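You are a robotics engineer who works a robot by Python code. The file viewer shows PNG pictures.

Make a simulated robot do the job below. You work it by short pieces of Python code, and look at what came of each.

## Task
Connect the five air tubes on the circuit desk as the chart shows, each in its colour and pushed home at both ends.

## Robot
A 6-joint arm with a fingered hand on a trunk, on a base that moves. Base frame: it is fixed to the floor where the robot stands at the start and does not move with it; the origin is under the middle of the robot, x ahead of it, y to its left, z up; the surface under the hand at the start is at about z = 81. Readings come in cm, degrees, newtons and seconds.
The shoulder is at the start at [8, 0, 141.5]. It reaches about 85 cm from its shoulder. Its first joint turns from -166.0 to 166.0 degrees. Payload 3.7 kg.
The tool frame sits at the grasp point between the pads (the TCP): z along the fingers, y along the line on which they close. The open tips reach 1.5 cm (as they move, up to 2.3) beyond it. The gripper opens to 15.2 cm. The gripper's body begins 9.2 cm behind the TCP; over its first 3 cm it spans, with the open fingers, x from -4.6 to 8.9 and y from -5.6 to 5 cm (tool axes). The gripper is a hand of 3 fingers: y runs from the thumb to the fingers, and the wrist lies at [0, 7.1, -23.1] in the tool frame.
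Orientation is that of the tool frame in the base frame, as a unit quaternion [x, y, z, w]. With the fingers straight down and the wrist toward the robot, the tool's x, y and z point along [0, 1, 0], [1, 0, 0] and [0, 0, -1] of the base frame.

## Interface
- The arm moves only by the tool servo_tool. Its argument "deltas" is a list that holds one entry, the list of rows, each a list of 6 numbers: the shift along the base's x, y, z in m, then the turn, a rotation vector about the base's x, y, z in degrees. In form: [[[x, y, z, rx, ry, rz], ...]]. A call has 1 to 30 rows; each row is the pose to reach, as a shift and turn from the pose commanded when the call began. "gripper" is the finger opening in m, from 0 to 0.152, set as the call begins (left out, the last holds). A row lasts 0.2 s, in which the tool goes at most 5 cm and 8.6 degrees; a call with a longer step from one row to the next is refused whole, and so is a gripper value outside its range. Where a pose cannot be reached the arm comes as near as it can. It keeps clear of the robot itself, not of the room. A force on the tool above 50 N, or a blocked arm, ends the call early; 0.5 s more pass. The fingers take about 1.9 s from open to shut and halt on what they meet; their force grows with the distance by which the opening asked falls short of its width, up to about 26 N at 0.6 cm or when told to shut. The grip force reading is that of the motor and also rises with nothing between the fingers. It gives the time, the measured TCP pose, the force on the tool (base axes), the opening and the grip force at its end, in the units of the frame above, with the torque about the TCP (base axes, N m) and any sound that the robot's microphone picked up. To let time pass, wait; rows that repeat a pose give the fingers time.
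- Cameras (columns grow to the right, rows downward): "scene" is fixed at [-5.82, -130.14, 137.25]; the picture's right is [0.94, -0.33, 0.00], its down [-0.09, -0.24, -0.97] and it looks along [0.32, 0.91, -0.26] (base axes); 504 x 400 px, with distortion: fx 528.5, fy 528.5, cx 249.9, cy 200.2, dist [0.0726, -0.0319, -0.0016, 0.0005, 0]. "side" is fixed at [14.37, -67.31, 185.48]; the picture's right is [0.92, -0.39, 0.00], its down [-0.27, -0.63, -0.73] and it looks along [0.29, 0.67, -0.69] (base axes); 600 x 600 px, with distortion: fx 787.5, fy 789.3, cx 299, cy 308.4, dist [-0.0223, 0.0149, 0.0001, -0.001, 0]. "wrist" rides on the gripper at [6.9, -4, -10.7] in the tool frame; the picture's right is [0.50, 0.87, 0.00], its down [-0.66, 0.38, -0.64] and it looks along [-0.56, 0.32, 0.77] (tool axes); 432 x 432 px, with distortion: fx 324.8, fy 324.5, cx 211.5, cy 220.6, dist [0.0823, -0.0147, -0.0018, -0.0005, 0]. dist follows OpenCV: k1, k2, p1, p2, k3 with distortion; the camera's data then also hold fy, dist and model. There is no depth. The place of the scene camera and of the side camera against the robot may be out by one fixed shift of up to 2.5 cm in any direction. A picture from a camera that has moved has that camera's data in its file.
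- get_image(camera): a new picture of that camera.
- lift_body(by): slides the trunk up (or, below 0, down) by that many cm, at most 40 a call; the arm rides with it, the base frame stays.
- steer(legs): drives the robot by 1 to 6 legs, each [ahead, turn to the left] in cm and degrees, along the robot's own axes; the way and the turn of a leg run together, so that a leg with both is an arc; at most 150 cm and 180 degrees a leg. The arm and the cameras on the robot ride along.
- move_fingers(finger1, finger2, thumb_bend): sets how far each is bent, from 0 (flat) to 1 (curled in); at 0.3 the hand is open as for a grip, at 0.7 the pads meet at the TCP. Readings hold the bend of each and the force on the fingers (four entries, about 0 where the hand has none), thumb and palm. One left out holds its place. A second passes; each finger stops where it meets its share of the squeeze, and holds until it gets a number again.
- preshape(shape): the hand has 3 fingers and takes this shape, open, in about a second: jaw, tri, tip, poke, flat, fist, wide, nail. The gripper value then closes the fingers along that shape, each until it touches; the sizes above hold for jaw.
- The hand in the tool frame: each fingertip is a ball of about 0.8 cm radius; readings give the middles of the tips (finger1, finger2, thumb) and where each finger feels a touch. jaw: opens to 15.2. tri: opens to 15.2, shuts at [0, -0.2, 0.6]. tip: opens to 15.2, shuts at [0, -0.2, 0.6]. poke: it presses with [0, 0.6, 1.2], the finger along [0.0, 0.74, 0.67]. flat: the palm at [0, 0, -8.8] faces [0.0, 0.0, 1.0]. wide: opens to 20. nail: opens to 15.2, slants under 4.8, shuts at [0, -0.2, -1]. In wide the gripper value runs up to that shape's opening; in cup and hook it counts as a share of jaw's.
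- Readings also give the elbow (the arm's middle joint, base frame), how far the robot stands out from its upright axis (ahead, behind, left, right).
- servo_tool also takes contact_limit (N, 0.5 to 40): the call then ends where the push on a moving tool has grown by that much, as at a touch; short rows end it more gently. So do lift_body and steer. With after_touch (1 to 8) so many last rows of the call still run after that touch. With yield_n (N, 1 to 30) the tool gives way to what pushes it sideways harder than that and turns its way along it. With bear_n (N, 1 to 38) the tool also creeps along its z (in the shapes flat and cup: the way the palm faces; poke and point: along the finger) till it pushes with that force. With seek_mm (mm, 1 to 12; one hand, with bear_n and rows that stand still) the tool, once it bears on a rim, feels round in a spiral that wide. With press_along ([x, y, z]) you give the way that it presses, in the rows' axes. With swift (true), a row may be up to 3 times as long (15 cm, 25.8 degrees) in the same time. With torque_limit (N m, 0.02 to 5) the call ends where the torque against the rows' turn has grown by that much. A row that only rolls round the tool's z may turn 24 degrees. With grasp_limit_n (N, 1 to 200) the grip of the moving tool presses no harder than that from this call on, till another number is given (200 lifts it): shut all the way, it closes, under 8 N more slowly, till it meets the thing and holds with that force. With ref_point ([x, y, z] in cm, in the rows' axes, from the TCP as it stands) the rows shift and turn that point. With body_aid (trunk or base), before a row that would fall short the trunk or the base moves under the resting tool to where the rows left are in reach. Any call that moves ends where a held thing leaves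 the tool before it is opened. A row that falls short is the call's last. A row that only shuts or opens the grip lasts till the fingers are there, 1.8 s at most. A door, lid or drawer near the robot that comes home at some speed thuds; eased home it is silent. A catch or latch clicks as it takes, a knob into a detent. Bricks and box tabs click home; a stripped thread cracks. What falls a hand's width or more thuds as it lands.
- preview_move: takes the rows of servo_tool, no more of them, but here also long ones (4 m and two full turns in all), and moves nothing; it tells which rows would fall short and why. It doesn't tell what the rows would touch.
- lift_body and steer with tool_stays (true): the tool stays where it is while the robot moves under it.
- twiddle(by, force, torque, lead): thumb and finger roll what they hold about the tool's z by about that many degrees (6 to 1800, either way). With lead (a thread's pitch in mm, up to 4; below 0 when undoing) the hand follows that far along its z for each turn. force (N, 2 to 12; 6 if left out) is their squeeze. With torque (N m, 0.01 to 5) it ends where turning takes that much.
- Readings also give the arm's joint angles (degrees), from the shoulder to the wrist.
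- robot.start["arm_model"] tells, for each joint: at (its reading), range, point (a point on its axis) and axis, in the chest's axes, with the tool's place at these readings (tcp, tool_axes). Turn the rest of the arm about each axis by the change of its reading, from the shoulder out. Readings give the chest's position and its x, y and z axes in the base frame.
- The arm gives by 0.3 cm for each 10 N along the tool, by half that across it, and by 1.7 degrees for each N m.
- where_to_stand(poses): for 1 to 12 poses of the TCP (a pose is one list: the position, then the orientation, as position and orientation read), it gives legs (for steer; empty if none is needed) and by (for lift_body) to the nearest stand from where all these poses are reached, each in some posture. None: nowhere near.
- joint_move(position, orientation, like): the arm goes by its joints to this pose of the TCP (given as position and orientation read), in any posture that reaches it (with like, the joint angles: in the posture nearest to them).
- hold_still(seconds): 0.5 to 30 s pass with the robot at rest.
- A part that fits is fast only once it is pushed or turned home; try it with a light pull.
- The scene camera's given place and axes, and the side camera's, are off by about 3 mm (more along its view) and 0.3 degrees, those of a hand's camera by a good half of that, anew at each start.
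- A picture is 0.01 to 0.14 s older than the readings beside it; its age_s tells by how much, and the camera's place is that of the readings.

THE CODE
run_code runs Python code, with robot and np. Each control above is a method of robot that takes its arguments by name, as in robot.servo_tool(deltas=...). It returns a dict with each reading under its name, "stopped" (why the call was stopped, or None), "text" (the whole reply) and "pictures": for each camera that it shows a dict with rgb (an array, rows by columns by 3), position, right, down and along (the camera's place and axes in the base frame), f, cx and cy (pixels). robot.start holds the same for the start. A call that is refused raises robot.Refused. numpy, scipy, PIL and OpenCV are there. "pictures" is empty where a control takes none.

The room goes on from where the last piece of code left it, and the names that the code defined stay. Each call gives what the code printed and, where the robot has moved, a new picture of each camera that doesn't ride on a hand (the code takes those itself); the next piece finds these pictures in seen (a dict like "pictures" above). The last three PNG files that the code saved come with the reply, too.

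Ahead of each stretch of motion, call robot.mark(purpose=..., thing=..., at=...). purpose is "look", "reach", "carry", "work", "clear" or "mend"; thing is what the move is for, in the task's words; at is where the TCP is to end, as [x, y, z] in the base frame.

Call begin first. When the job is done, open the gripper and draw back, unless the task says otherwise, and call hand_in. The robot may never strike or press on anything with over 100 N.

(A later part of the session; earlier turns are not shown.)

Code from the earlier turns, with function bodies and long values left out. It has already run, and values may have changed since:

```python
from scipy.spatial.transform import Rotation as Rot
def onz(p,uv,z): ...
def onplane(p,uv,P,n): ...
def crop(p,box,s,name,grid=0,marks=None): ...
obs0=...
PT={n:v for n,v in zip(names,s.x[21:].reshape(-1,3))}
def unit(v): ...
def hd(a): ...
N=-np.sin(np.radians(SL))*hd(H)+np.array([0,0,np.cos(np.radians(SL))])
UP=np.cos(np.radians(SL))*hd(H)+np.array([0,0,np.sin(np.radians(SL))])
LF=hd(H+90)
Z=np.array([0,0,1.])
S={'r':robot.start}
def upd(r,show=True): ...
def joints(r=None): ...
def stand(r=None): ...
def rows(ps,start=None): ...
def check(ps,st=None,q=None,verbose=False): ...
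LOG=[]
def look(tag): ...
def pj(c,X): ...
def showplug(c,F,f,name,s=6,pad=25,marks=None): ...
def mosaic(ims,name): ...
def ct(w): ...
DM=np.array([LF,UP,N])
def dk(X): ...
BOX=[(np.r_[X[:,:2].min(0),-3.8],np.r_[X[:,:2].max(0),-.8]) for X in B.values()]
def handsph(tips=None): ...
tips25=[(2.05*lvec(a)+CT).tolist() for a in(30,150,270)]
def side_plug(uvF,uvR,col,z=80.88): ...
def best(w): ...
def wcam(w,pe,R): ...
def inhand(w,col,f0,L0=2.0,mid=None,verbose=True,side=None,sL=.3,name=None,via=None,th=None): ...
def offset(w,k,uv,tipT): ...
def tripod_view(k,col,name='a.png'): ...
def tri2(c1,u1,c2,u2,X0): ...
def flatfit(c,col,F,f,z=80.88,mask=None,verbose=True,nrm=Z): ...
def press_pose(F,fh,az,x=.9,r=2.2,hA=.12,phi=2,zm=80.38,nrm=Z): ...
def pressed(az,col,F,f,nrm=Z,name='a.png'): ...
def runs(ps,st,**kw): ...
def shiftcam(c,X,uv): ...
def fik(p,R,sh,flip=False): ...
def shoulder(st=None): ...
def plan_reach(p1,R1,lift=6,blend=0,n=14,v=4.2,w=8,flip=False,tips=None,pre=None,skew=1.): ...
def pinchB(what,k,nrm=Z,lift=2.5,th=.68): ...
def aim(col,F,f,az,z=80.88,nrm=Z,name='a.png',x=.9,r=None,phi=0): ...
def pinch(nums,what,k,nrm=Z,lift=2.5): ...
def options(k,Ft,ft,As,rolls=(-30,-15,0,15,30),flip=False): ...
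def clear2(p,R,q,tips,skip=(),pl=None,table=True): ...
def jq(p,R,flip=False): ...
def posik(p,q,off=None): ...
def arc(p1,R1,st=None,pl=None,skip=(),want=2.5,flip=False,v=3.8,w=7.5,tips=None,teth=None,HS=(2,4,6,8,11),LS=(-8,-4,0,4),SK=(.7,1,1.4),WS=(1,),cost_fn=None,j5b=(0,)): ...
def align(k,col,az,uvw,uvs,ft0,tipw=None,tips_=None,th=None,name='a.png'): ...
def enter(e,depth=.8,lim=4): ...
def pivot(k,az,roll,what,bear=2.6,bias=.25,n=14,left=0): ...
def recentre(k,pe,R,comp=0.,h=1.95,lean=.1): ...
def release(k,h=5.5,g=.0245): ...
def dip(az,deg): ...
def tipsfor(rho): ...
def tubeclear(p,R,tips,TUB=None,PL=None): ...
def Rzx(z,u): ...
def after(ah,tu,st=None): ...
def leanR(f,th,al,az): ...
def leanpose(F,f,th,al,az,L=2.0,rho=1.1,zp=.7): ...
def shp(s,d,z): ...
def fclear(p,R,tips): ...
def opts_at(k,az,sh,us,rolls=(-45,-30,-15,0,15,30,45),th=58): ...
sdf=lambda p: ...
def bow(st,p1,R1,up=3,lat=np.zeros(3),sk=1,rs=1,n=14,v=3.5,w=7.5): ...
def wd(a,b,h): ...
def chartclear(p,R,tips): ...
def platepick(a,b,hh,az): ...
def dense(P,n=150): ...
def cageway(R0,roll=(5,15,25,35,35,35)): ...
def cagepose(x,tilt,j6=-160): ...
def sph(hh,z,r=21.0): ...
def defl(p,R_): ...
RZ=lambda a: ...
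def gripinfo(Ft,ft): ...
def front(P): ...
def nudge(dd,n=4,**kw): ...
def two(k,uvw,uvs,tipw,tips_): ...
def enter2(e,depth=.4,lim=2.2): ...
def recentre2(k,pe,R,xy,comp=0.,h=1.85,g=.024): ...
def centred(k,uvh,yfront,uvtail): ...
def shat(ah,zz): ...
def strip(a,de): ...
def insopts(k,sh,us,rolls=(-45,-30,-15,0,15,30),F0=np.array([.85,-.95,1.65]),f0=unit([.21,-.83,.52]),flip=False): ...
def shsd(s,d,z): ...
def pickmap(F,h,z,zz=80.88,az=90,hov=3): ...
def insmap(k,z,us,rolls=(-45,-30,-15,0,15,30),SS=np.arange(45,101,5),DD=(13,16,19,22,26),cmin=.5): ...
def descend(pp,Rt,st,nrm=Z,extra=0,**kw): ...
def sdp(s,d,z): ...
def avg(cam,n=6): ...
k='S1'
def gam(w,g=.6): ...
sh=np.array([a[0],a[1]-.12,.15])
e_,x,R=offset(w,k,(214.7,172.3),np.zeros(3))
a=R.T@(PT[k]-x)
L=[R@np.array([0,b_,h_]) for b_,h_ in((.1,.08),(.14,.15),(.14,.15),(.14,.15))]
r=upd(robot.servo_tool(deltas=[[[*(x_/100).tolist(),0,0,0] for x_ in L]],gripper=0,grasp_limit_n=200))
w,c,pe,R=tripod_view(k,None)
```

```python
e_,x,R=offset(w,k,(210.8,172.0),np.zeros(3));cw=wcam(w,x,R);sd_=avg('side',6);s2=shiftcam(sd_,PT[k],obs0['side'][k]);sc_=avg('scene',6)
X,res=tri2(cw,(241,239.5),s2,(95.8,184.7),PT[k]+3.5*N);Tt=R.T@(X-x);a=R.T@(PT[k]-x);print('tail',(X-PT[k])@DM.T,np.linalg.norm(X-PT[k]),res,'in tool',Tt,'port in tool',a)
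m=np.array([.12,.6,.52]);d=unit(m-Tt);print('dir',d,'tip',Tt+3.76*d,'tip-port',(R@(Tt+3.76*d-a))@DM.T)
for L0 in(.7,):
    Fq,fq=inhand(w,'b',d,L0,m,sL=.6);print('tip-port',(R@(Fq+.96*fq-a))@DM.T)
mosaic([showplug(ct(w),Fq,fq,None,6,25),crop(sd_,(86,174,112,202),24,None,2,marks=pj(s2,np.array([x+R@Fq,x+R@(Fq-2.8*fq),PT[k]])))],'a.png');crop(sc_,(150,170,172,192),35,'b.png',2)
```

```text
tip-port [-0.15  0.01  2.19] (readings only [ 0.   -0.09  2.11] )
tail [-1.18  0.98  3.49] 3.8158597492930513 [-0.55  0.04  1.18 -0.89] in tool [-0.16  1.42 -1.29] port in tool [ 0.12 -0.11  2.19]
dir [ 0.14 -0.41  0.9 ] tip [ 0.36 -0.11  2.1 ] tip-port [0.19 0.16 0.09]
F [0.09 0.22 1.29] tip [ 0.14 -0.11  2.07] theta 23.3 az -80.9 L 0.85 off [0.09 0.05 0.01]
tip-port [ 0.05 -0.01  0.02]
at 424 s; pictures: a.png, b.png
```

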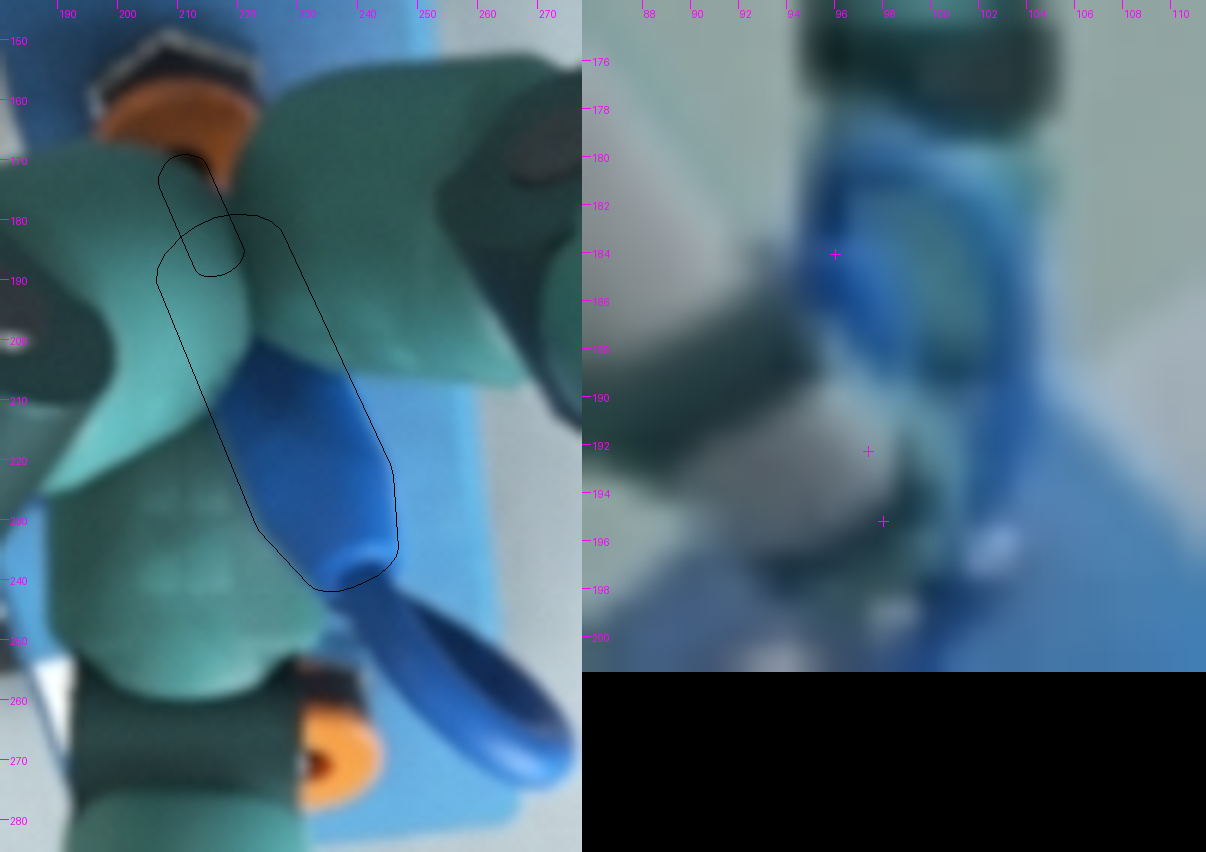

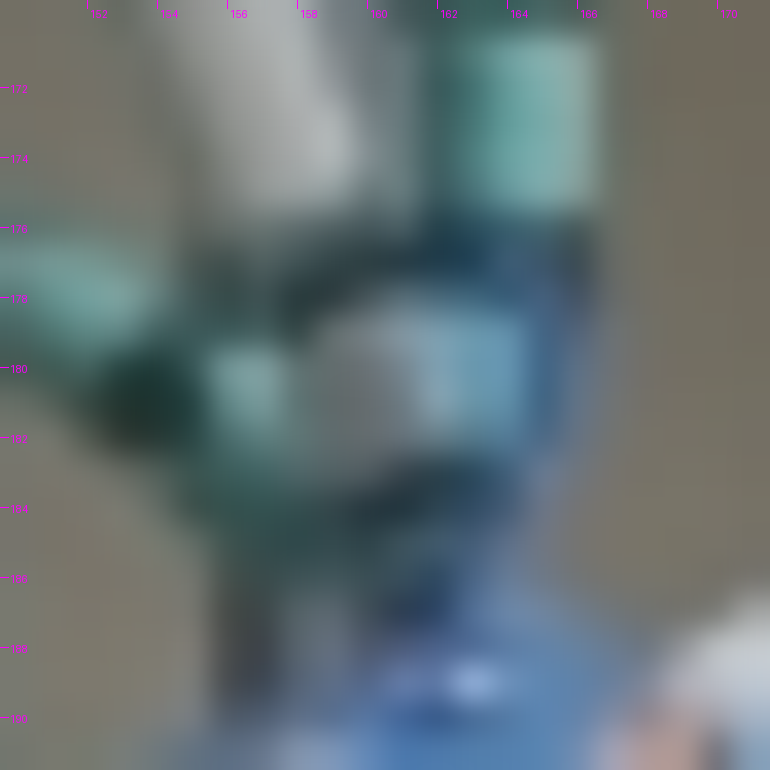

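```python
dq=unit(fq+d*0.4);Tq=Fq+.96*fq;fw=R@dq;v=np.cross(fw,-N);th=np.arccos(fw@-N);print(np.degrees(th));c0=x+R@Tq
ps=[]
for t in(.07,.22,.42,.62,.8,.94,1,1):
    Rr=Rot.from_rotvec(unit(v)*th*t).as_matrix()@R;ps.append((c0+(PT[k]-.12*N-c0)*t-Rr@Tq,Rr))
check(ps);print(sorted(clear2(p,Rr,joints(),S['r']['fingertips'],[k]) for p,Rr in ps)[:2])
robot.mark(purpose='work',thing='first blue plug into AIR SUPPLY 1',at=(ps[-1][0]-.8*N).tolist())
r=upd(robot.servo_tool(deltas=[rows(ps,(x,R))],bear_n=3,press_along=(-N).tolist()));print('force',np.array(r['wrist_force'])@DM.T)
w,c,pe,R=tripod_view(k,None);print('tip-port',(pe+R@Tq-PT[k])@DM.T);crop(gam(w,.7),(170,145,270,255),7,'b.png',5)
```

```text
23.5061254904895
rows 8 worst 0.0 maxstep 5.0 min [ 28.  17.  72.   1. -91.  77.] max [ 42.  20.  81.  26. -84.  94.] end [ 28.  20.  72.   1. -84.  94.]
[(np.float64(1.2819722138529326), 'box0'), (np.float64(1.2819722138529326), 'box0')]
{'stopped': 'stopped in row 2: the held thing left the tool; the commanded pose is now the measured one', 'time': 424.4, 'position': [29.38, 79.16, 88.79], 'wrist_force': [-0.2, 0.4, 0.2], 'moment': [-0.02, -0.01, 0.02], 'finger_gap': 0.0, 'grasp_force': 14.8, 'bend': [0.68, 0.68, 0.7], 'finger forces': [0.1, 0.0, 0.0, 0.1, 0.1, 0.1], 'fingertips': [[0.93, 0.57, 0.72], [-0.94, 0.53, 0.71], [0.03, -0.36, 0.49]], 'joint angles': [42.2, 17.1, 0.0, 81.0, 26.4, -91.0, 77.0]}
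  > joints allow a turn about the tool's z of: [80.0, -70.0]
  > stopped in row 2: the held thing left the tool; the commanded pose is now the measured one
force [ 0.43 -0.03  0.22]
centre-port [ 0.01 -0.05  1.52] z [-0.  0. -1.]
tip-port [ 0.22 -0.06 -0.04]
at 424 s; pictures: scene, side, a.png, b.png
```

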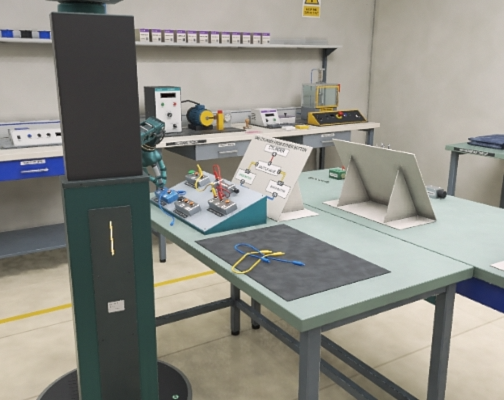

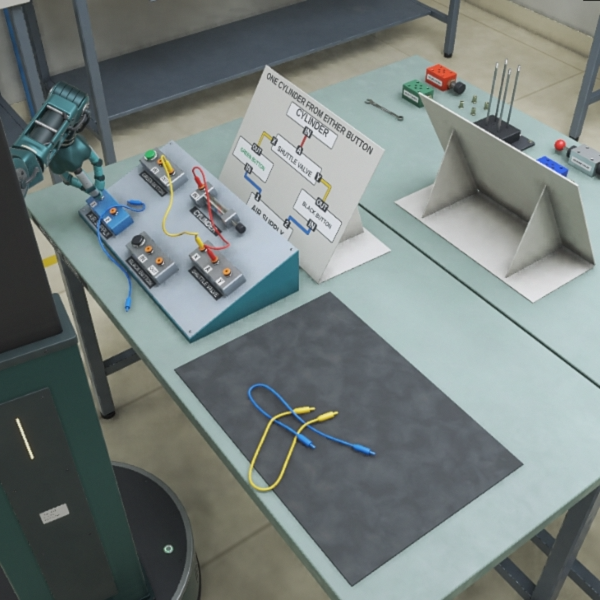

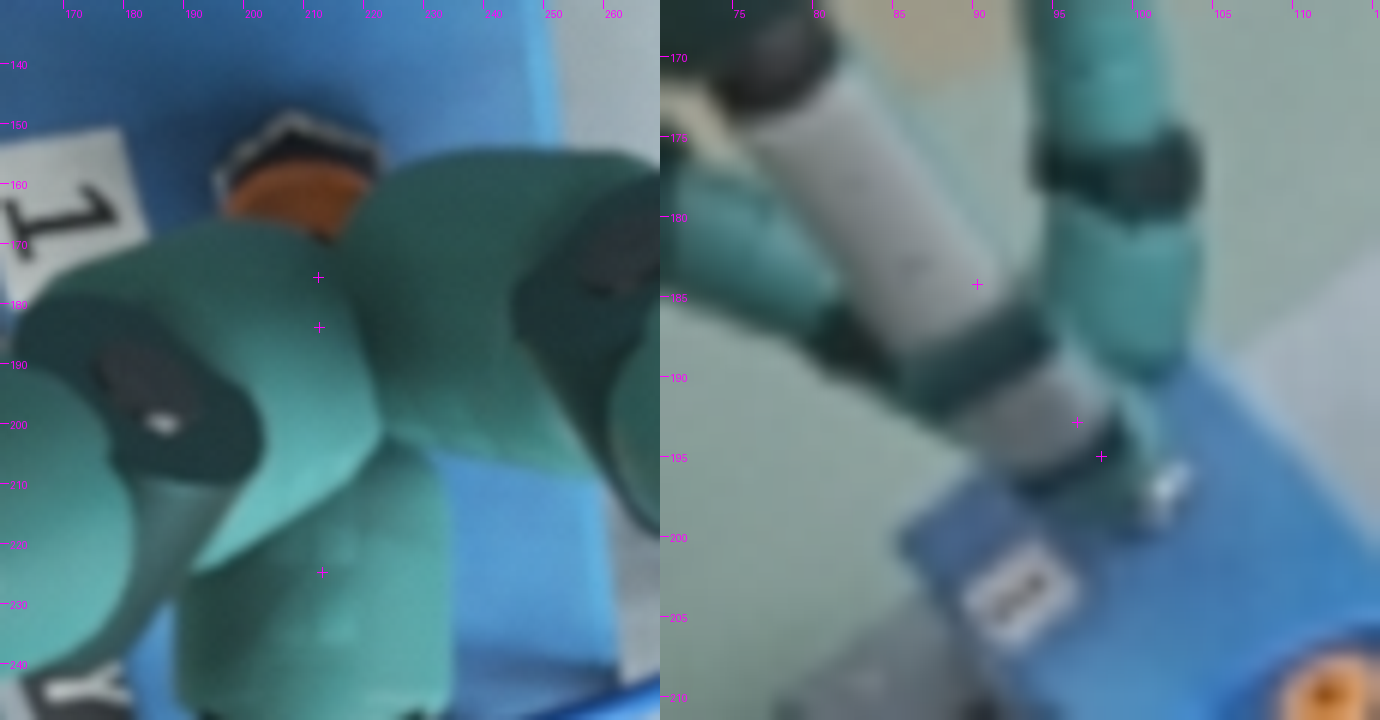

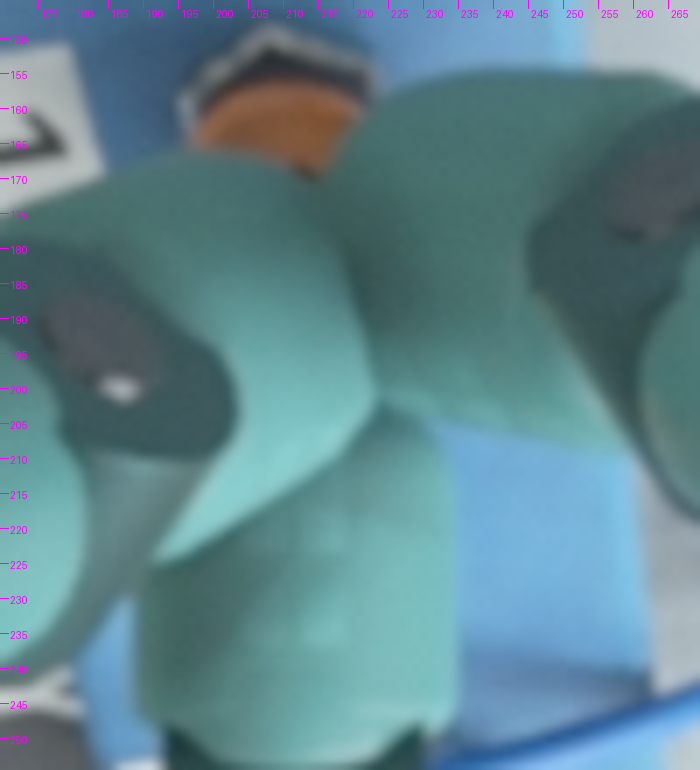

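```python
sd_=avg('side',6);sc_=avg('scene',6)
crop(sd_,(70,160,190,320),7,'a.png',10);crop(sc_,(140,160,215,235),12,'b.png',10);crop(gam(LOG[-1],.8),(0,0,432,432),2.4,'c.png',20)
```

```text
at 424 s; pictures: a.png, b.png, c.png
```

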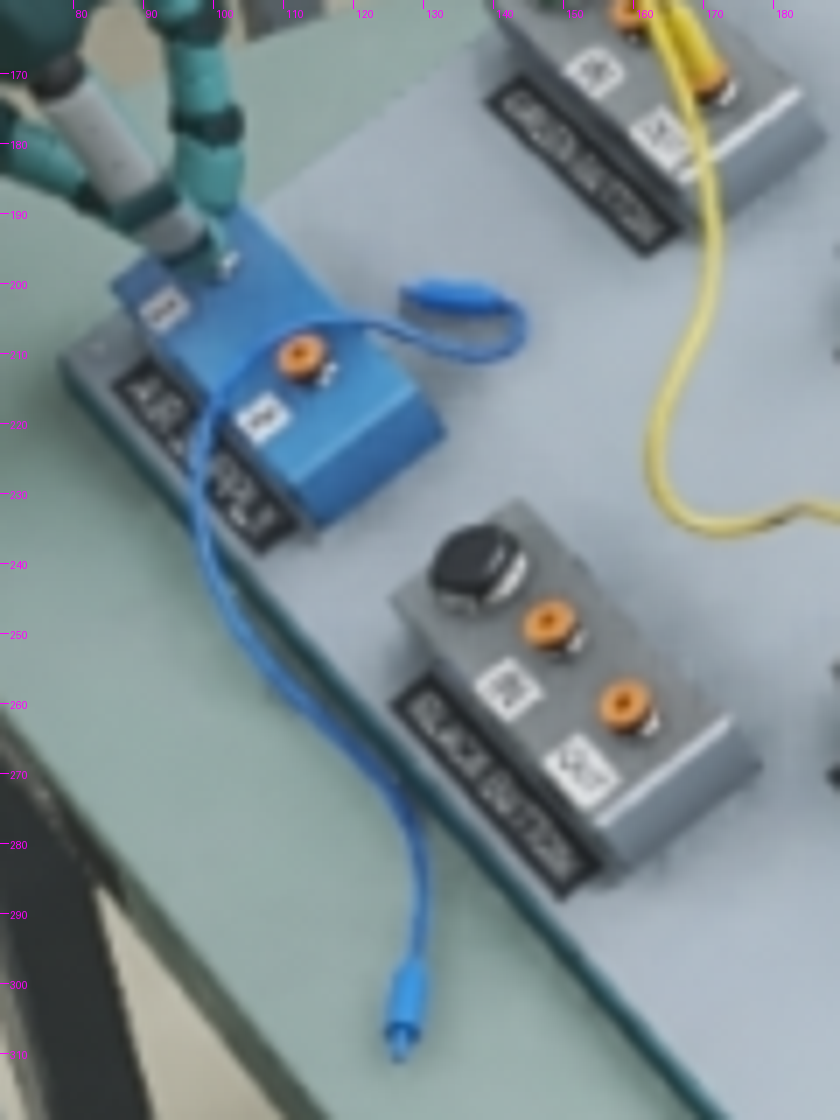

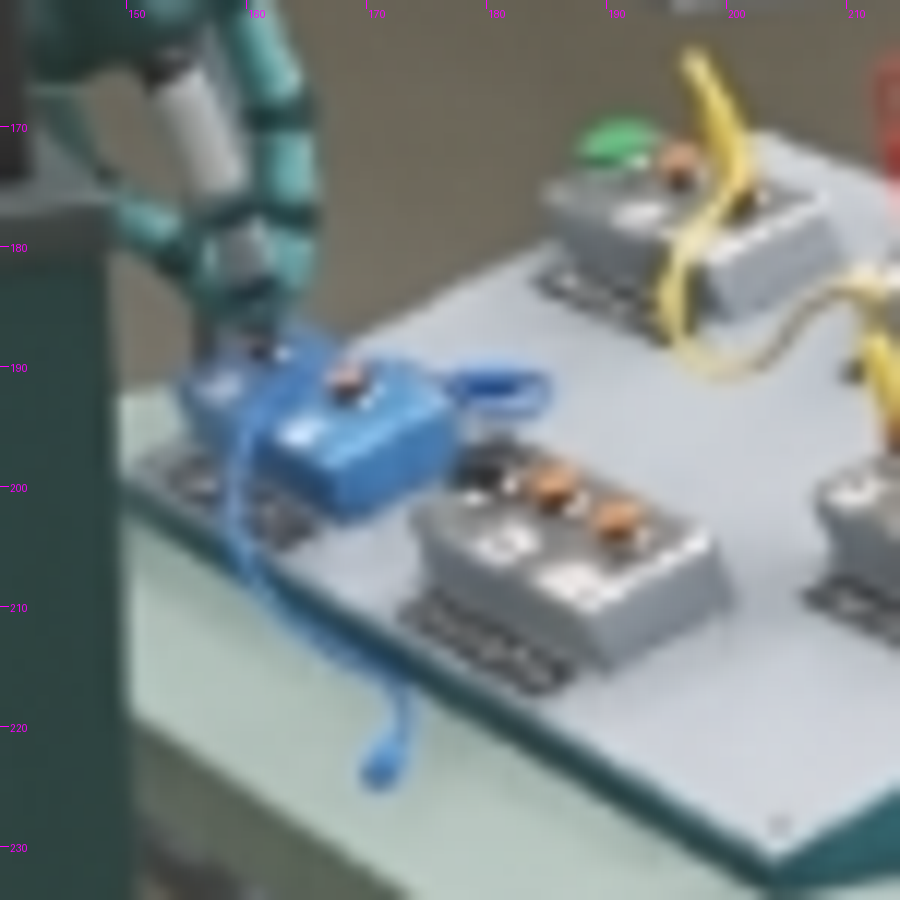

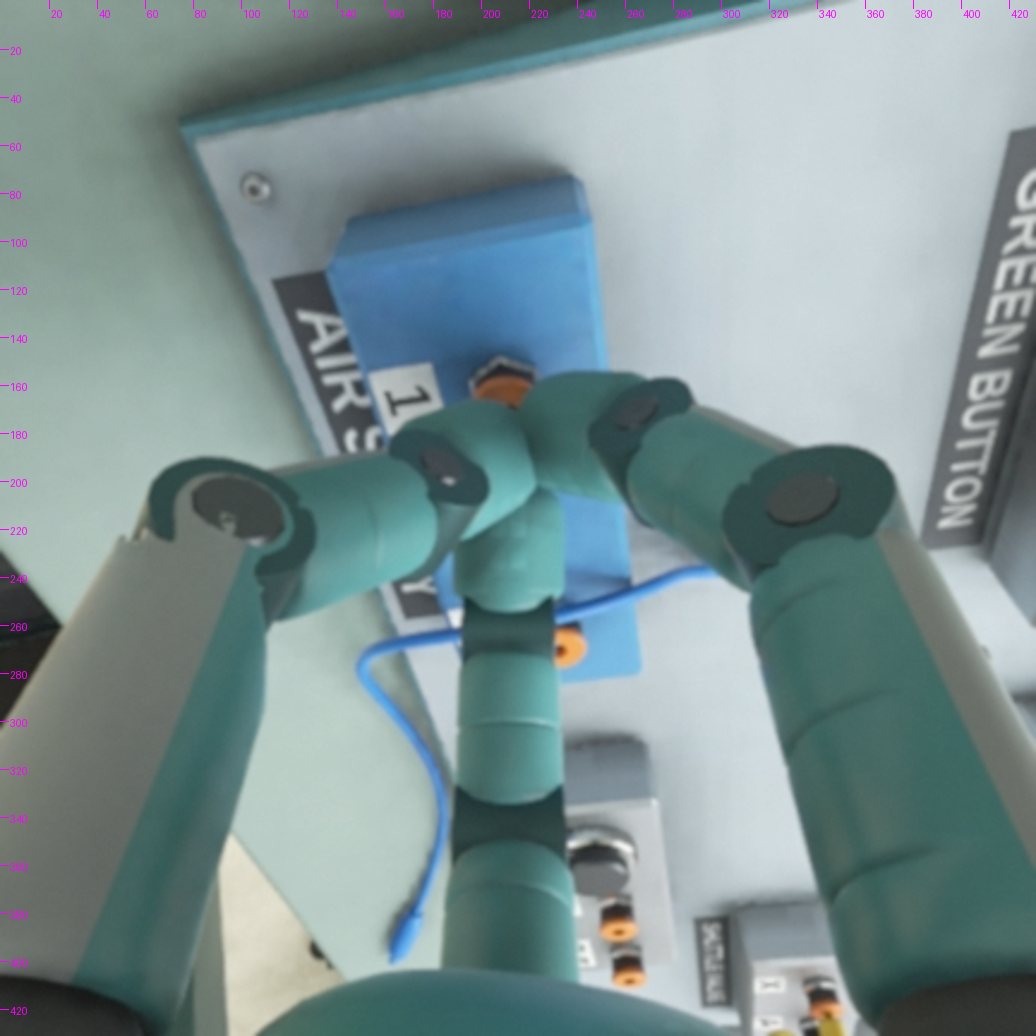

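```python
h0=wd(0,0,-3.3)
a=onplane(sd_,(130.3,201.6),h0,N);b=onplane(sd_,(141,202.6),h0,N);print(dk(a),dk(b))
Fp,fp=flatfit(sd_,'b',a,unit(a-b),z=h0@N,nrm=N);print(dk(Fp),fp@DM.T,'u',np.degrees(np.arctan2(fp@LF,fp@UP)))
print(BOX)
mosaic([showplug(sd_,Fp,fp,None,24,10),showplug(sc_,Fp,fp,None,24,8)],'a.png')
for az in(90,210,330):
    p_,R_=press_pose(Fp,unit(fp-(fp@N)*N),az,x=.92,r=2.05,zm=h0@N-.5,nrm=N,phi=0);q=jq(p_,R_)
    Cn,Rr=handsph(tips25);D=dk(p_+Cn@R_.T)
    print(az,q.round(),jq(p_+2.4*N,R_).round(),[(i,round(float((np.linalg.norm(np.maximum(np.maximum(lo-D,D-hi),0),axis=1)-Rr).min()),1)) for i,(lo,hi) in enumerate(BOX)],clear2(p_,R_,q,tips25))
Ftw,ftw=side_plug((126.6,306.5),(128.3,296.5),'b',80.58);print(np.round(sdf(Ftw),1))
for az in(90,210,330):
    p_,R_=press_pose(Ftw,ftw,az,x=.92,r=2.05,zm=80.08,phi=0);q=jq(p_,R_);print(az,q.round(),jq(p_+2.4*Z,R_).round(),clear2(p_,R_,q,tips25,table=False))
```

```text
[[36.43 -3.35 -3.3 ]] [[34.01 -1.83 -3.3 ]]
F [36.23 76.26 85.3 ] f [-64.1   74.93 -16.61] head 130.5 rms 0.44 {}
[[36.35 -3.39 -3.3 ]] [ 0.87 -0.49 -0.  ] u 119.03320226170631
[(array([ 30.42, -10.63,  -3.8 ]), array([43.14, -5.6 , -0.8 ])), (array([31. ,  4.4, -3.8]), array([43.23,  9.15, -1.15])), (array([ 11.  , -10.67,  -3.8 ]), array([24.25, -5.55, -0.8 ])), (array([-2.48, -2.89, -3.8 ]), array([10.31,  1.96, -0.8 ])), (array([11.25,  6.15, -3.8 ]), array([23.7 , 10.93, -0.8 ])), (array([ -3.9, -13.4, -30. ]), array([46.  , 13.6 , -3.72]))]
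90 [ 54.  17.  74.  32. -78.  79.] [ 54.  16.  82.  31. -83.  82.] [(0, -0.2), (1, 2.5), (2, 6.4), (3, 19.9), (4, 11.4), (5, 0.1)] (np.float64(-0.17017523989008976), 'box0')
210 [  41.   32.   49.  -24. -105.  -14.] [  40.   30.   59.  -25. -112.  -17.] [(0, -0.2), (1, 2.5), (2, 6.4), (3, 19.9), (4, 11.4), (5, 0.1)] (np.float64(-0.17017523989008976), 'box0')
330 [  38.   10.   77.  -52.  -50. -114.] [  37.    8.   84.  -49.  -54. -118.] [(0, -0.2), (1, 2.5), (2, 6.4), (3, 18.2), (4, 10.0), (5, 0.1)] (np.float64(-0.17017523989009442), 'box0')
F [27.84 48.75 80.58] f [-35.47 -93.5   -0.02] head -110.8 rms 0.28 {}
[81.8 -3.9]
90 [  68.    3.   84.  -29. -115.  -49.] [  68.    2.   90.  -30. -120.  -52.] (np.float64(0.3984411140526658), 'box2')
210 [  77.  -17.  103.   -7.  -46. -169.] [  77.  -18.  109.   -7.  -52. -169.] (np.float64(0.3984411140526658), 'box2')
330 [  91.    1.   86.   33. -110.   59.] [  91.    0.   92.   35. -114.   62.] (np.float64(0.3984411140526658), 'box2')
at 424 s; pictures: a.png
```

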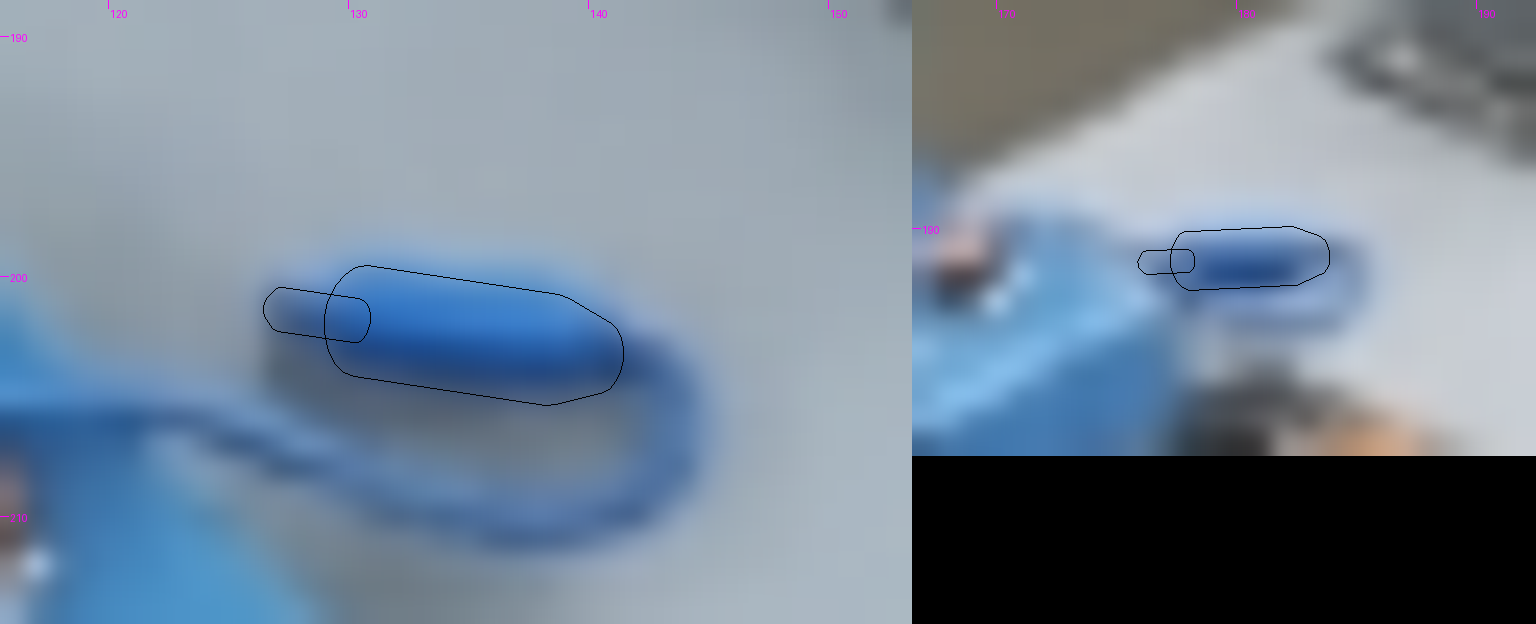

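```python
print('table corners',[np.round(sdf(onz(sd_,uv,80.08)),1).tolist() for uv in((31,213),(49,186),(105,166),(228,128))])
print('desk corner',np.round(sdf(wd(46,-13.4,-3.8)),1))
for D in(0,4,8,12):
  for zz in(143.8,147.5):
    sh=shat(D,zz);p_,R_=press_pose(Ftw,ftw,90,x=.92,r=2.05,zm=80.08,phi=0)
    print(D,zz,np.round(sdf(sh),1),'H',fik(p_+2.4*Z,R_,sh)[0][1:].round(),'Gin',[o.split(' j3')[0]+o[o.index(' r'):] for o in insopts('Gin',sh,range(120,196,15),rolls=(-45,-30,-15))],'S1',[o.split(' j3')[0] for o in insopts('S1',sh,range(120,196,15),rolls=(-45,-30))])
    print('     P',[(h_,fik(*(lambda t:(t[0]+2.4*Z,t[1]))(press_pose(sdp(119,-5.5,80.58),hd(h_),90,r=2.05,zm=80.08,phi=0)),sh)[0][[2,4,5]].round().tolist()) for h_ in(40,70,100,130,160)])
```

```text
table corners [[123.3, -0.8], [130.9, -8.4], [130.8, -22.9], [128.2, -56.8]]
desk corner [116.4  -9. ]
0 143.8 [81.7 21.7] H [   2.   90.  -31. -120.  -52.] Gin ['u150 r(-45, -15) c1.4', 'u165 r(-45, -15) c1.1', 'u180 r(-45, -15) c0.5', 'u195 r(-45, -15) c-0.3'] S1 ['u150', 'u165', 'u180', 'u195']
     P [(40, [71.0, -55.0, -139.0]), (70, [74.0, -48.0, 175.0]), (100, [69.0, -57.0, 131.0]), (130, [57.0, -73.0, 98.0]), (160, [34.0, -84.0, 68.0])]
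0 147.5 [81.7 21.7] H [   3.   81.  -28. -112.  -48.] Gin ['u165 r(-45, -15) c1.1', 'u180 r(-45, -15) c0.5', 'u195 r(-45, -30) c-0.3'] S1 ['u165', 'u180', 'u195']
     P [(40, [59.0, -46.0, -134.0]), (70, [63.0, -39.0, 174.0]), (100, [57.0, -49.0, 125.0]), (130, [41.0, -64.0, 90.0]), (160, [nan, nan, nan])]
4 143.8 [85.7 21.1] H [  -0.   93.  -34. -116.  -59.] Gin ['u135 r(-45, -15) c1.3', 'u150 r(-45, -15) c1.4', 'u165 r(-45, -15) c1.1', 'u180 r(-45, -30) c0.5', 'u195 r(-45, -45) c-0.3'] S1 ['u135', 'u150', 'u165', 'u180', 'u195']
     P [(40, [80.0, -56.0, -143.0]), (70, [83.0, -51.0, 171.0]), (100, [78.0, -62.0, 129.0]), (130, [68.0, -78.0, 98.0]), (160, [52.0, -93.0, 71.0])]
4 147.5 [85.7 21.1] H [   1.   83.  -32. -109.  -54.] Gin ['u150 r(-45, -15) c1.4', 'u165 r(-45, -15) c1.1', 'u180 r(-45, -15) c0.5', 'u195 r(-45, -15) c-0.3'] S1 ['u150', 'u165', 'u180', 'u195']
     P [(40, [70.0, -48.0, -139.0]), (70, [73.0, -42.0, 170.0]), (100, [68.0, -54.0, 123.0]), (130, [56.0, -71.0, 91.0]), (160, [34.0, -82.0, 63.0])]
8 143.8 [89.6 20.5] H [  -1.   94.  -36. -112.  -66.] Gin ['u120 r(-45, -15) c0.8', 'u135 r(-45, -15) c1.3', 'u150 r(-45, -15) c1.4', 'u165 r(-45, -30) c1.1', 'u180 r(-45, -45) c0.5'] S1 ['u120', 'u135', 'u150', 'u165', 'u180']
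     P [(40, [89.0, -57.0, -147.0]), (70, [90.0, -53.0, 166.0]), (100, [85.0, -65.0, 126.0]), (130, [76.0, -83.0, 97.0]), (160, [64.0, -98.0, 71.0])]
8 147.5 [89.6 20.5] H [  -0.   85.  -34. -105.  -61.] Gin ['u135 r(-45, -15) c1.3', 'u150 r(-45, -15) c1.4', 'u165 r(-45, -15) c1.1', 'u180 r(-45, -15) c0.5', 'u195 r(-45, -30) c-0.3'] S1 ['u135', 'u150', 'u165', 'u180', 'u195']
     P [(40, [79.0, -49.0, -143.0]), (70, [80.0, -45.0, 165.0]), (100, [76.0, -58.0, 121.0]), (130, [66.0, -76.0, 91.0]), (160, [51.0, -90.0, 65.0])]
12 143.8 [93.6 19.9] H [  -2.   94.  -38. -107.  -73.] Gin ['u120 r(-45, -15) c0.8', 'u135 r(-45, -15) c1.3', 'u150 r(-45, -30) c1.4', 'u165 r(-45, -45) c1.1'] S1 ['u120', 'u135', 'u150', 'u165', 'u180']
     P [(40, [95.0, -56.0, -152.0]), (70, [96.0, -54.0, 161.0]), (100, [91.0, -69.0, 122.0]), (130, [83.0, -87.0, 94.0]), (160, [72.0, -103.0, 70.0])]
12 147.5 [93.6 19.9] H [  -1.   85.  -37. -101.  -68.] Gin ['u120 r(-45, -15) c0.8', 'u135 r(-45, -15) c1.3', 'u150 r(-45, -15) c1.4', 'u165 r(-45, -30) c1.1', 'u180 r(-45, -45) c0.5'] S1 ['u120', 'u135', 'u150', 'u165', 'u180', 'u195']
     P [(40, [86.0, -49.0, -148.0]), (70, [87.0, -46.0, 158.0]), (100, [82.0, -62.0, 117.0]), (130, [73.0, -81.0, 89.0]), (160, [61.0, -96.0, 64.0])]
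at 424 s; pictures: none, as the robot has not moved
```

```python
p_,R_=press_pose(Ftw,ftw,90,x=.95,r=2.05,zm=80.08,phi=0)
robot.mark(purpose='mend',thing='other plug of the first blue tube, on the strip',at=(p_+2.4*Z).tolist())
r=upd(robot.servo_tool(deltas=[[[*(h*N/100).tolist(),0,0,0] for h in(.6,1.8,3,3.5)]],gripper=.0245,grasp_limit_n=22),False)
wP=look('fallen');crop(gam(wP,.8),(130,130,400,330),4,'a.png',10)
r=upd(robot.steer(legs=[[11,0]],tool_stays=True));print(stand(),np.round(sdf(shoulder()),1))
w=look('after steer');st=best(w)
ps,st_=arc(p_+2.4*Z,R_,st=st,tips=tips25,HS=(0,2,4,6),LS=(-3,0,3,6),SK=(.7,1,1.4),WS=(.8,1,1.3),j5b=(0,8))
```

```text
{'stopped': None, 'time': 428.3, 'position': [28.33, 78.78, 92.1], 'wrist_force': [0.4, 0.7, 1.0], 'moment': [0.01, 0.02, -0.02], 'finger_gap': 2.29, 'grasp_force': 0.1, 'bend': [0.64, 0.64, 0.64], 'finger forces': [0.0, 0.0, 0.0, 0.1, 0.1, 0.1], 'fingertips': [[1.63, 0.96, 0.65], [-1.73, 0.96, 0.57], [0.05, -1.99, 0.62]], 'joint angles': [54.3, 3.7, 0.0, 106.2, 28.6, -106.8, 72.0]}
(2.85, 45.72, np.float64(94.08275937942302), 143.81) [92.4 19.9]
qa [  54.    4.  106.   29. -107.   72.] qb [  89.   -2.   95.  -37. -109.  -71.] bow 0 -3 0.7 1 0 len 31 cost 31
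[(4.0, 'S1'), (3.9, 'S2'), (4.1, 'S2'), (4.3, 'box0'), (4.5, 'box0'), (4.6, 'box0'), (4.3, 'box2'), (4.2, 'bbtn'), (4.1, 'box2'), (3.8, 'table'), (3.4, 'table'), (3.0, 'table'), (2.3, 'box2'), (1.4, 'box2')]
rows 17 worst 0.0 maxstep 11.0 min [  54.  -19.   95.  -37. -109.  -71.] max [  89.    4.  119.   29. -107.   72.] end [  89.   -2.   95.  -37. -109.  -71.]
[[40, -8, 5], [37, -10, 5], [34, -12, 4], [30, -14, 4], [26, -15, 3], [22, -16, 2], [17, -17, 1], [14, -17, 0], [12, -17, 0]]
at 428 s; pictures: scene, side, a.png
```

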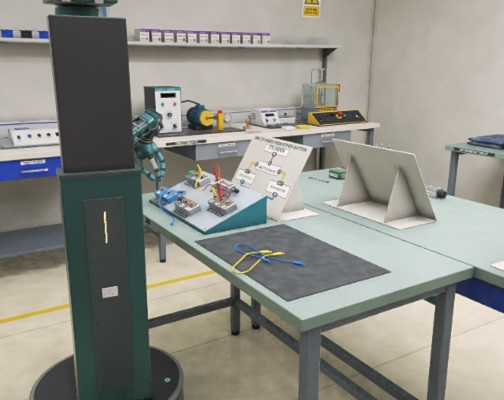

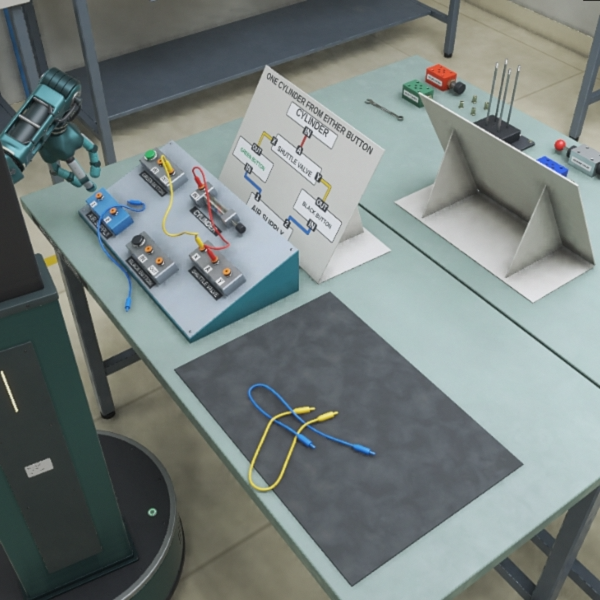

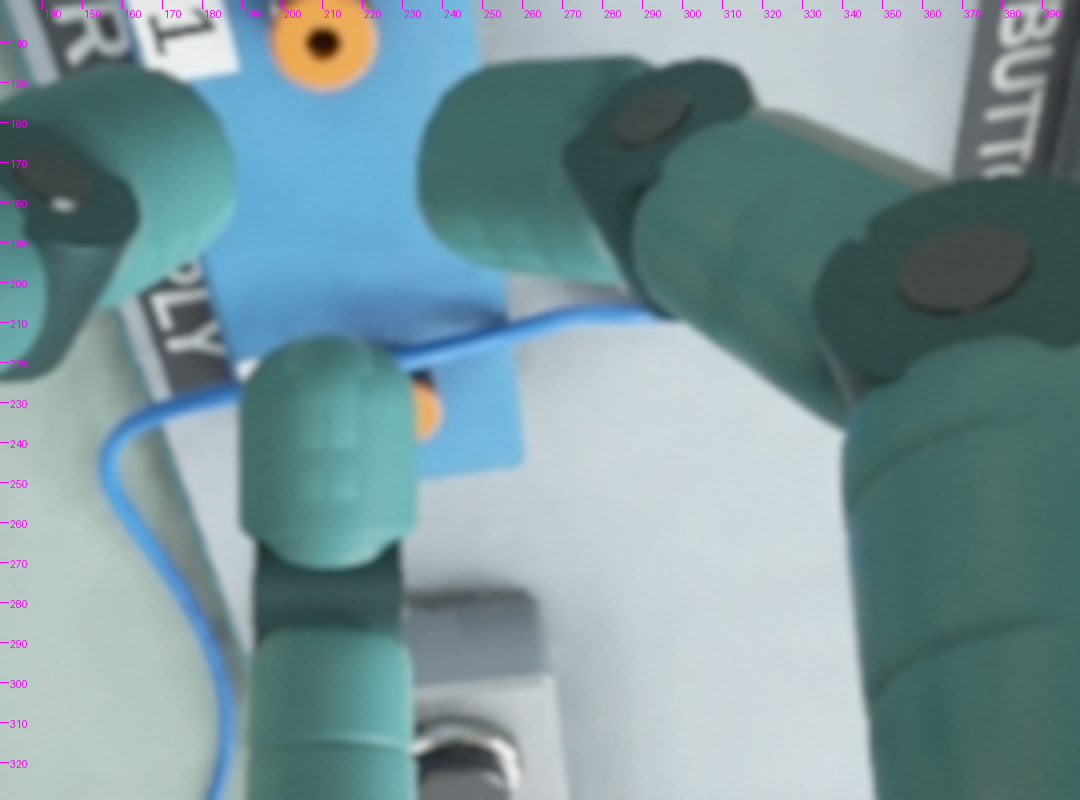

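```python
pv=robot.preview_move(deltas=[rows(ps,st_)]);print(pv['text'])
if 'short' not in pv['text'].lower() or 'no row' in pv['text'].lower():
    r=runs(ps,st_)
    F_,f_,pp_,Rt,st_=aim('b',Ftw,ftw,90,z=80.58,phi=0,x=.95)
```

```text
every row is in reach
fingertips at the last pose, as now bent (base frame): [[27.0, 51.3, 83.6], [30.2, 50.1, 83.6], [27.5, 47.9, 83.6]]
{'stopped': None, 'time': 432.2, 'position': [28.3, 49.73, 84.05], 'wrist_force': [0.4, -0.2, 0.0], 'moment': [0.04, -0.01, 0.01], 'finger_gap': 2.3, 'grasp_force': 0.0, 'bend': [0.64, 0.64, 0.64], 'finger forces': [0.1, 0.0, 0.1, 0.0, 0.0, 0.1], 'fingertips': [[1.63, 0.96, 0.65], [-1.73, 0.96, 0.57], [0.05, -1.99, 0.62]], 'joint angles': [88.7, -1.9, 0.0, 94.4, -37.5, -108.5, -71.1]}
  > joints allow a turn about the tool's z of: [10.0, -90.0]
F [27.78 48.84 80.58] f [-34.44 -93.88   0.01] head -110.1 rms 0.29 {}
shift [-0.08  0.08 -2.24] turn [-0.01 -0.14  0.56]
at 432 s; pictures: scene, side, a.png
```

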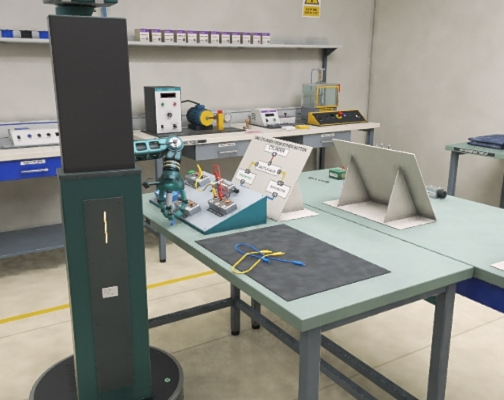

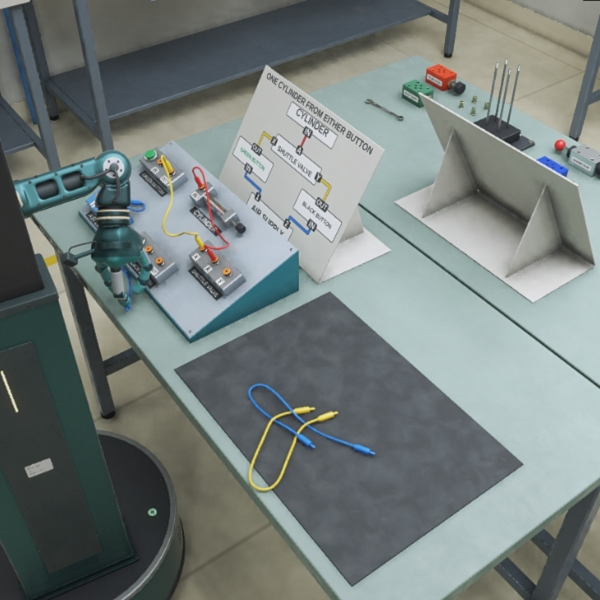

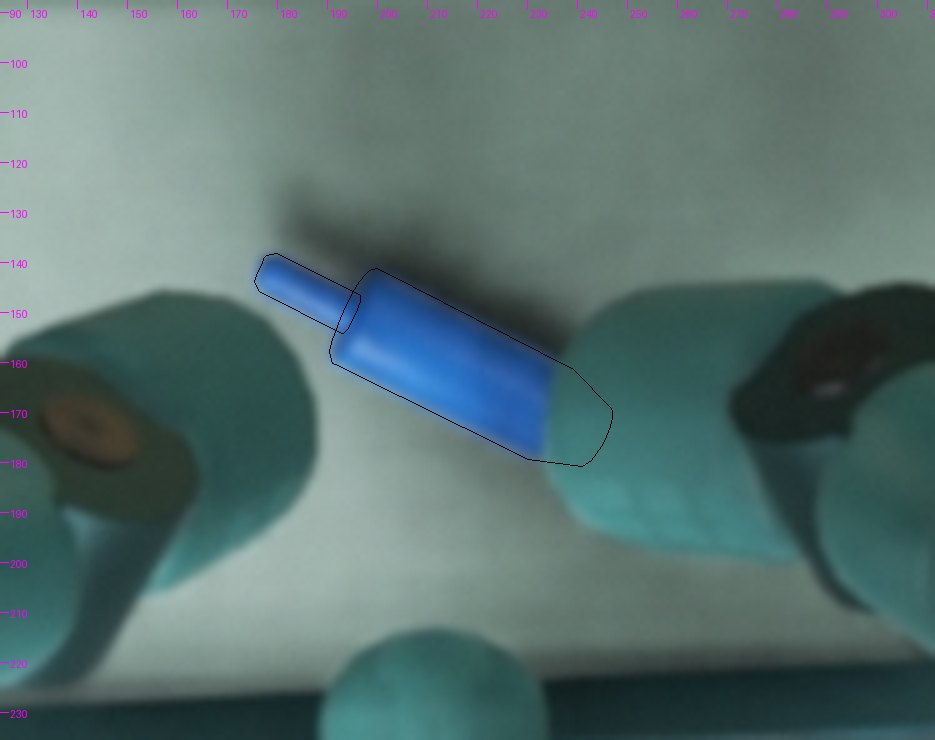

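```python
w=LOG[-1];pe,R=best(w);c=wcam(w,pe,R)
mosaic([crop(gam(w,.7),(60,100,380,432),2.6,None,20,marks=pj(ct(w),np.array(w['tips']))),crop(gam(wP,.8),(60,100,380,432),2.6,None,20,marks=pj(ct(w),np.array(w['tips'])))],'a.png')
crop(avg('side',3),(80,230,190,330),9,'b.png',10)
```

```text
at 432 s; pictures: a.png, b.png
```

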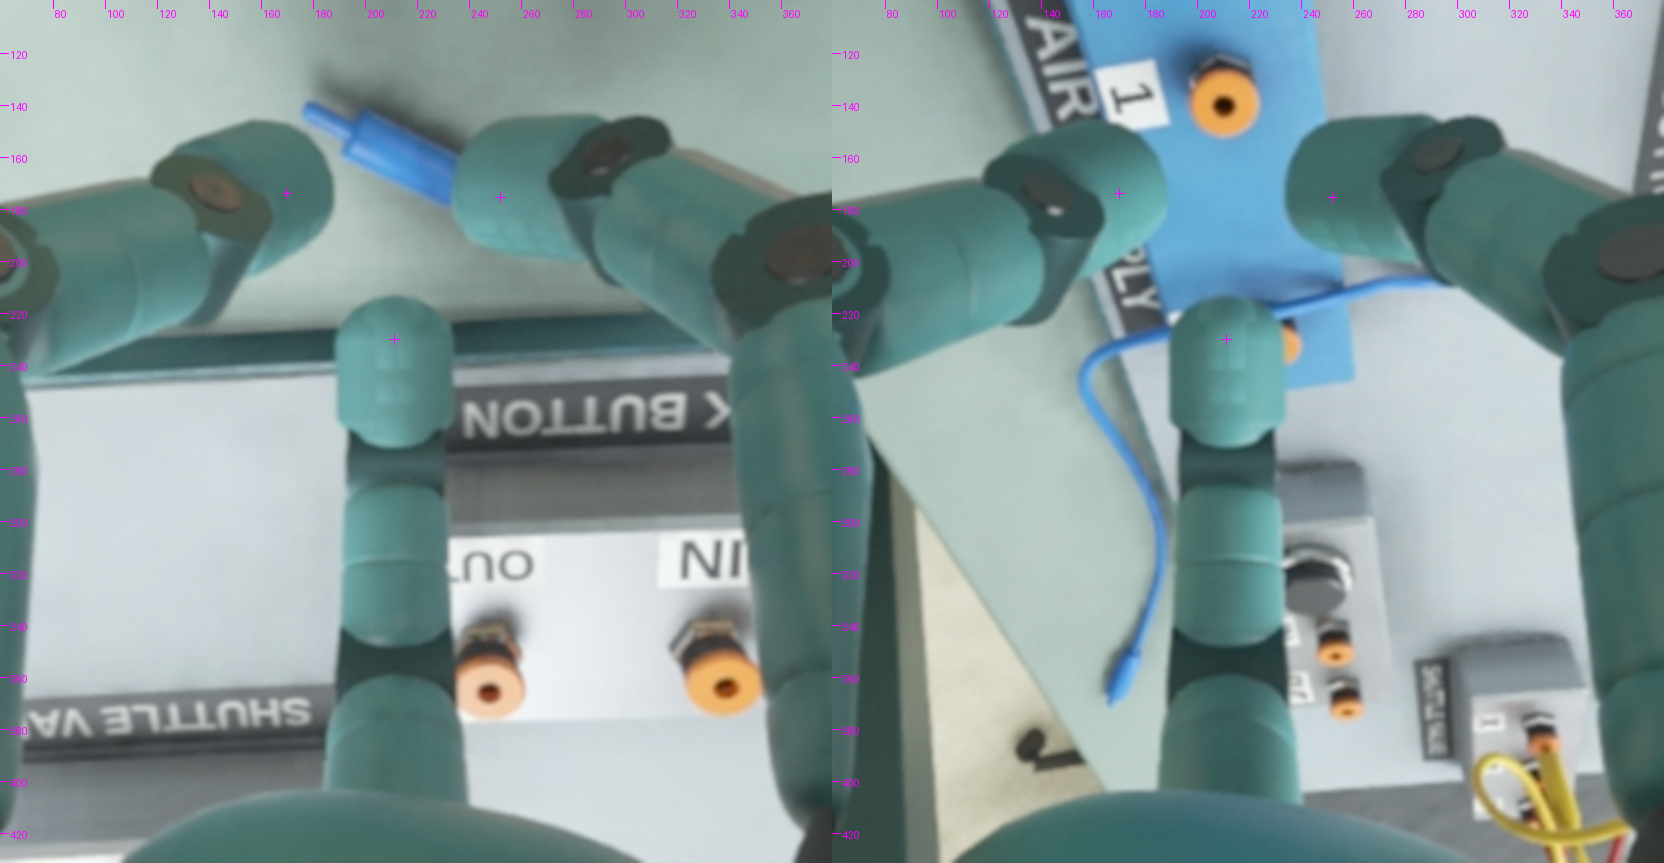

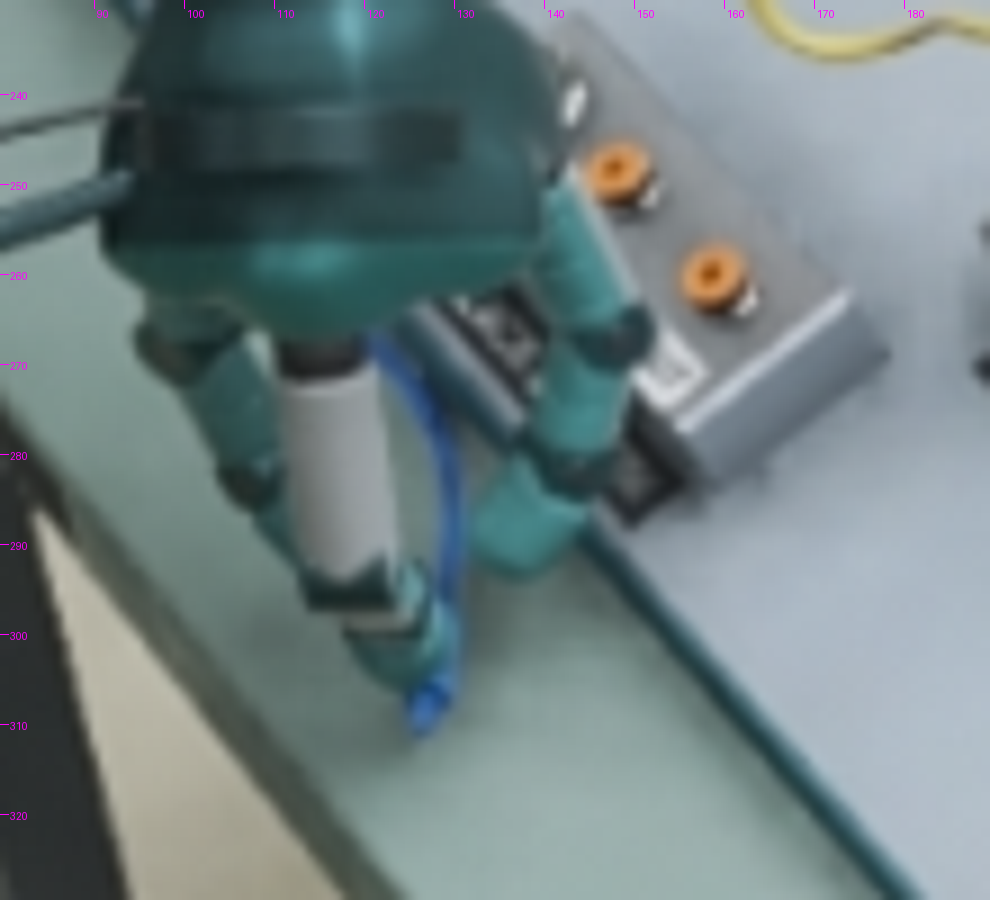

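```python
pp_,Rt=press_pose(F_,f_,90,x=.95,r=2.07,zm=80.08,phi=0)
robot.mark(purpose='reach',thing='other plug of the first blue tube',at=pp_.tolist())
r=descend(pp_,Rt,st_)
pressed(90,'b',F_,f_)
```

```text
{'stopped': "stopped in row 8: the force on the tool changed by as much as was asked; the commanded pose now lies on the row's line, as far along as the tool got", 'time': 434.7, 'position': [28.16, 49.78, 81.69], 'wrist_force': [0.1, -1.2, 1.0], 'moment': [0.01, 0.0, 0.02], 'finger_gap': 2.42, 'grasp_force': 0.2, 'bend': [0.64, 0.64, 0.63], 'finger forces': [0.1, 0.1, 0.0, 0.1, 1.2, 0.0], 'fingertips': [[1.63, 0.96, 0.65], [-1.73, 0.96, 0.57], [0.02, -2.09, 0.61]], 'joint angles': [88.3, -1.5, 0.0, 88.8, -36.7, -104.2, -67.8]}
  > touch: [-, -, [0.0, -1.78, 1.3]]
  > joints allow a turn about the tool's z of: [20.0, -90.0]
  > stopped in row 8: the force on the tool changed by as much as was asked; the commanded pose now lies on the row's line, as far along as the tool got
moved 0.17 0.03 yaw -0.6
  ahead -2.18 left -1.60 h 0.93
  ahead -2.17 left 1.76 h 1.02
  ahead 0.87 left 0.01 h 0.97
at 435 s; pictures: scene, side, a.png
```

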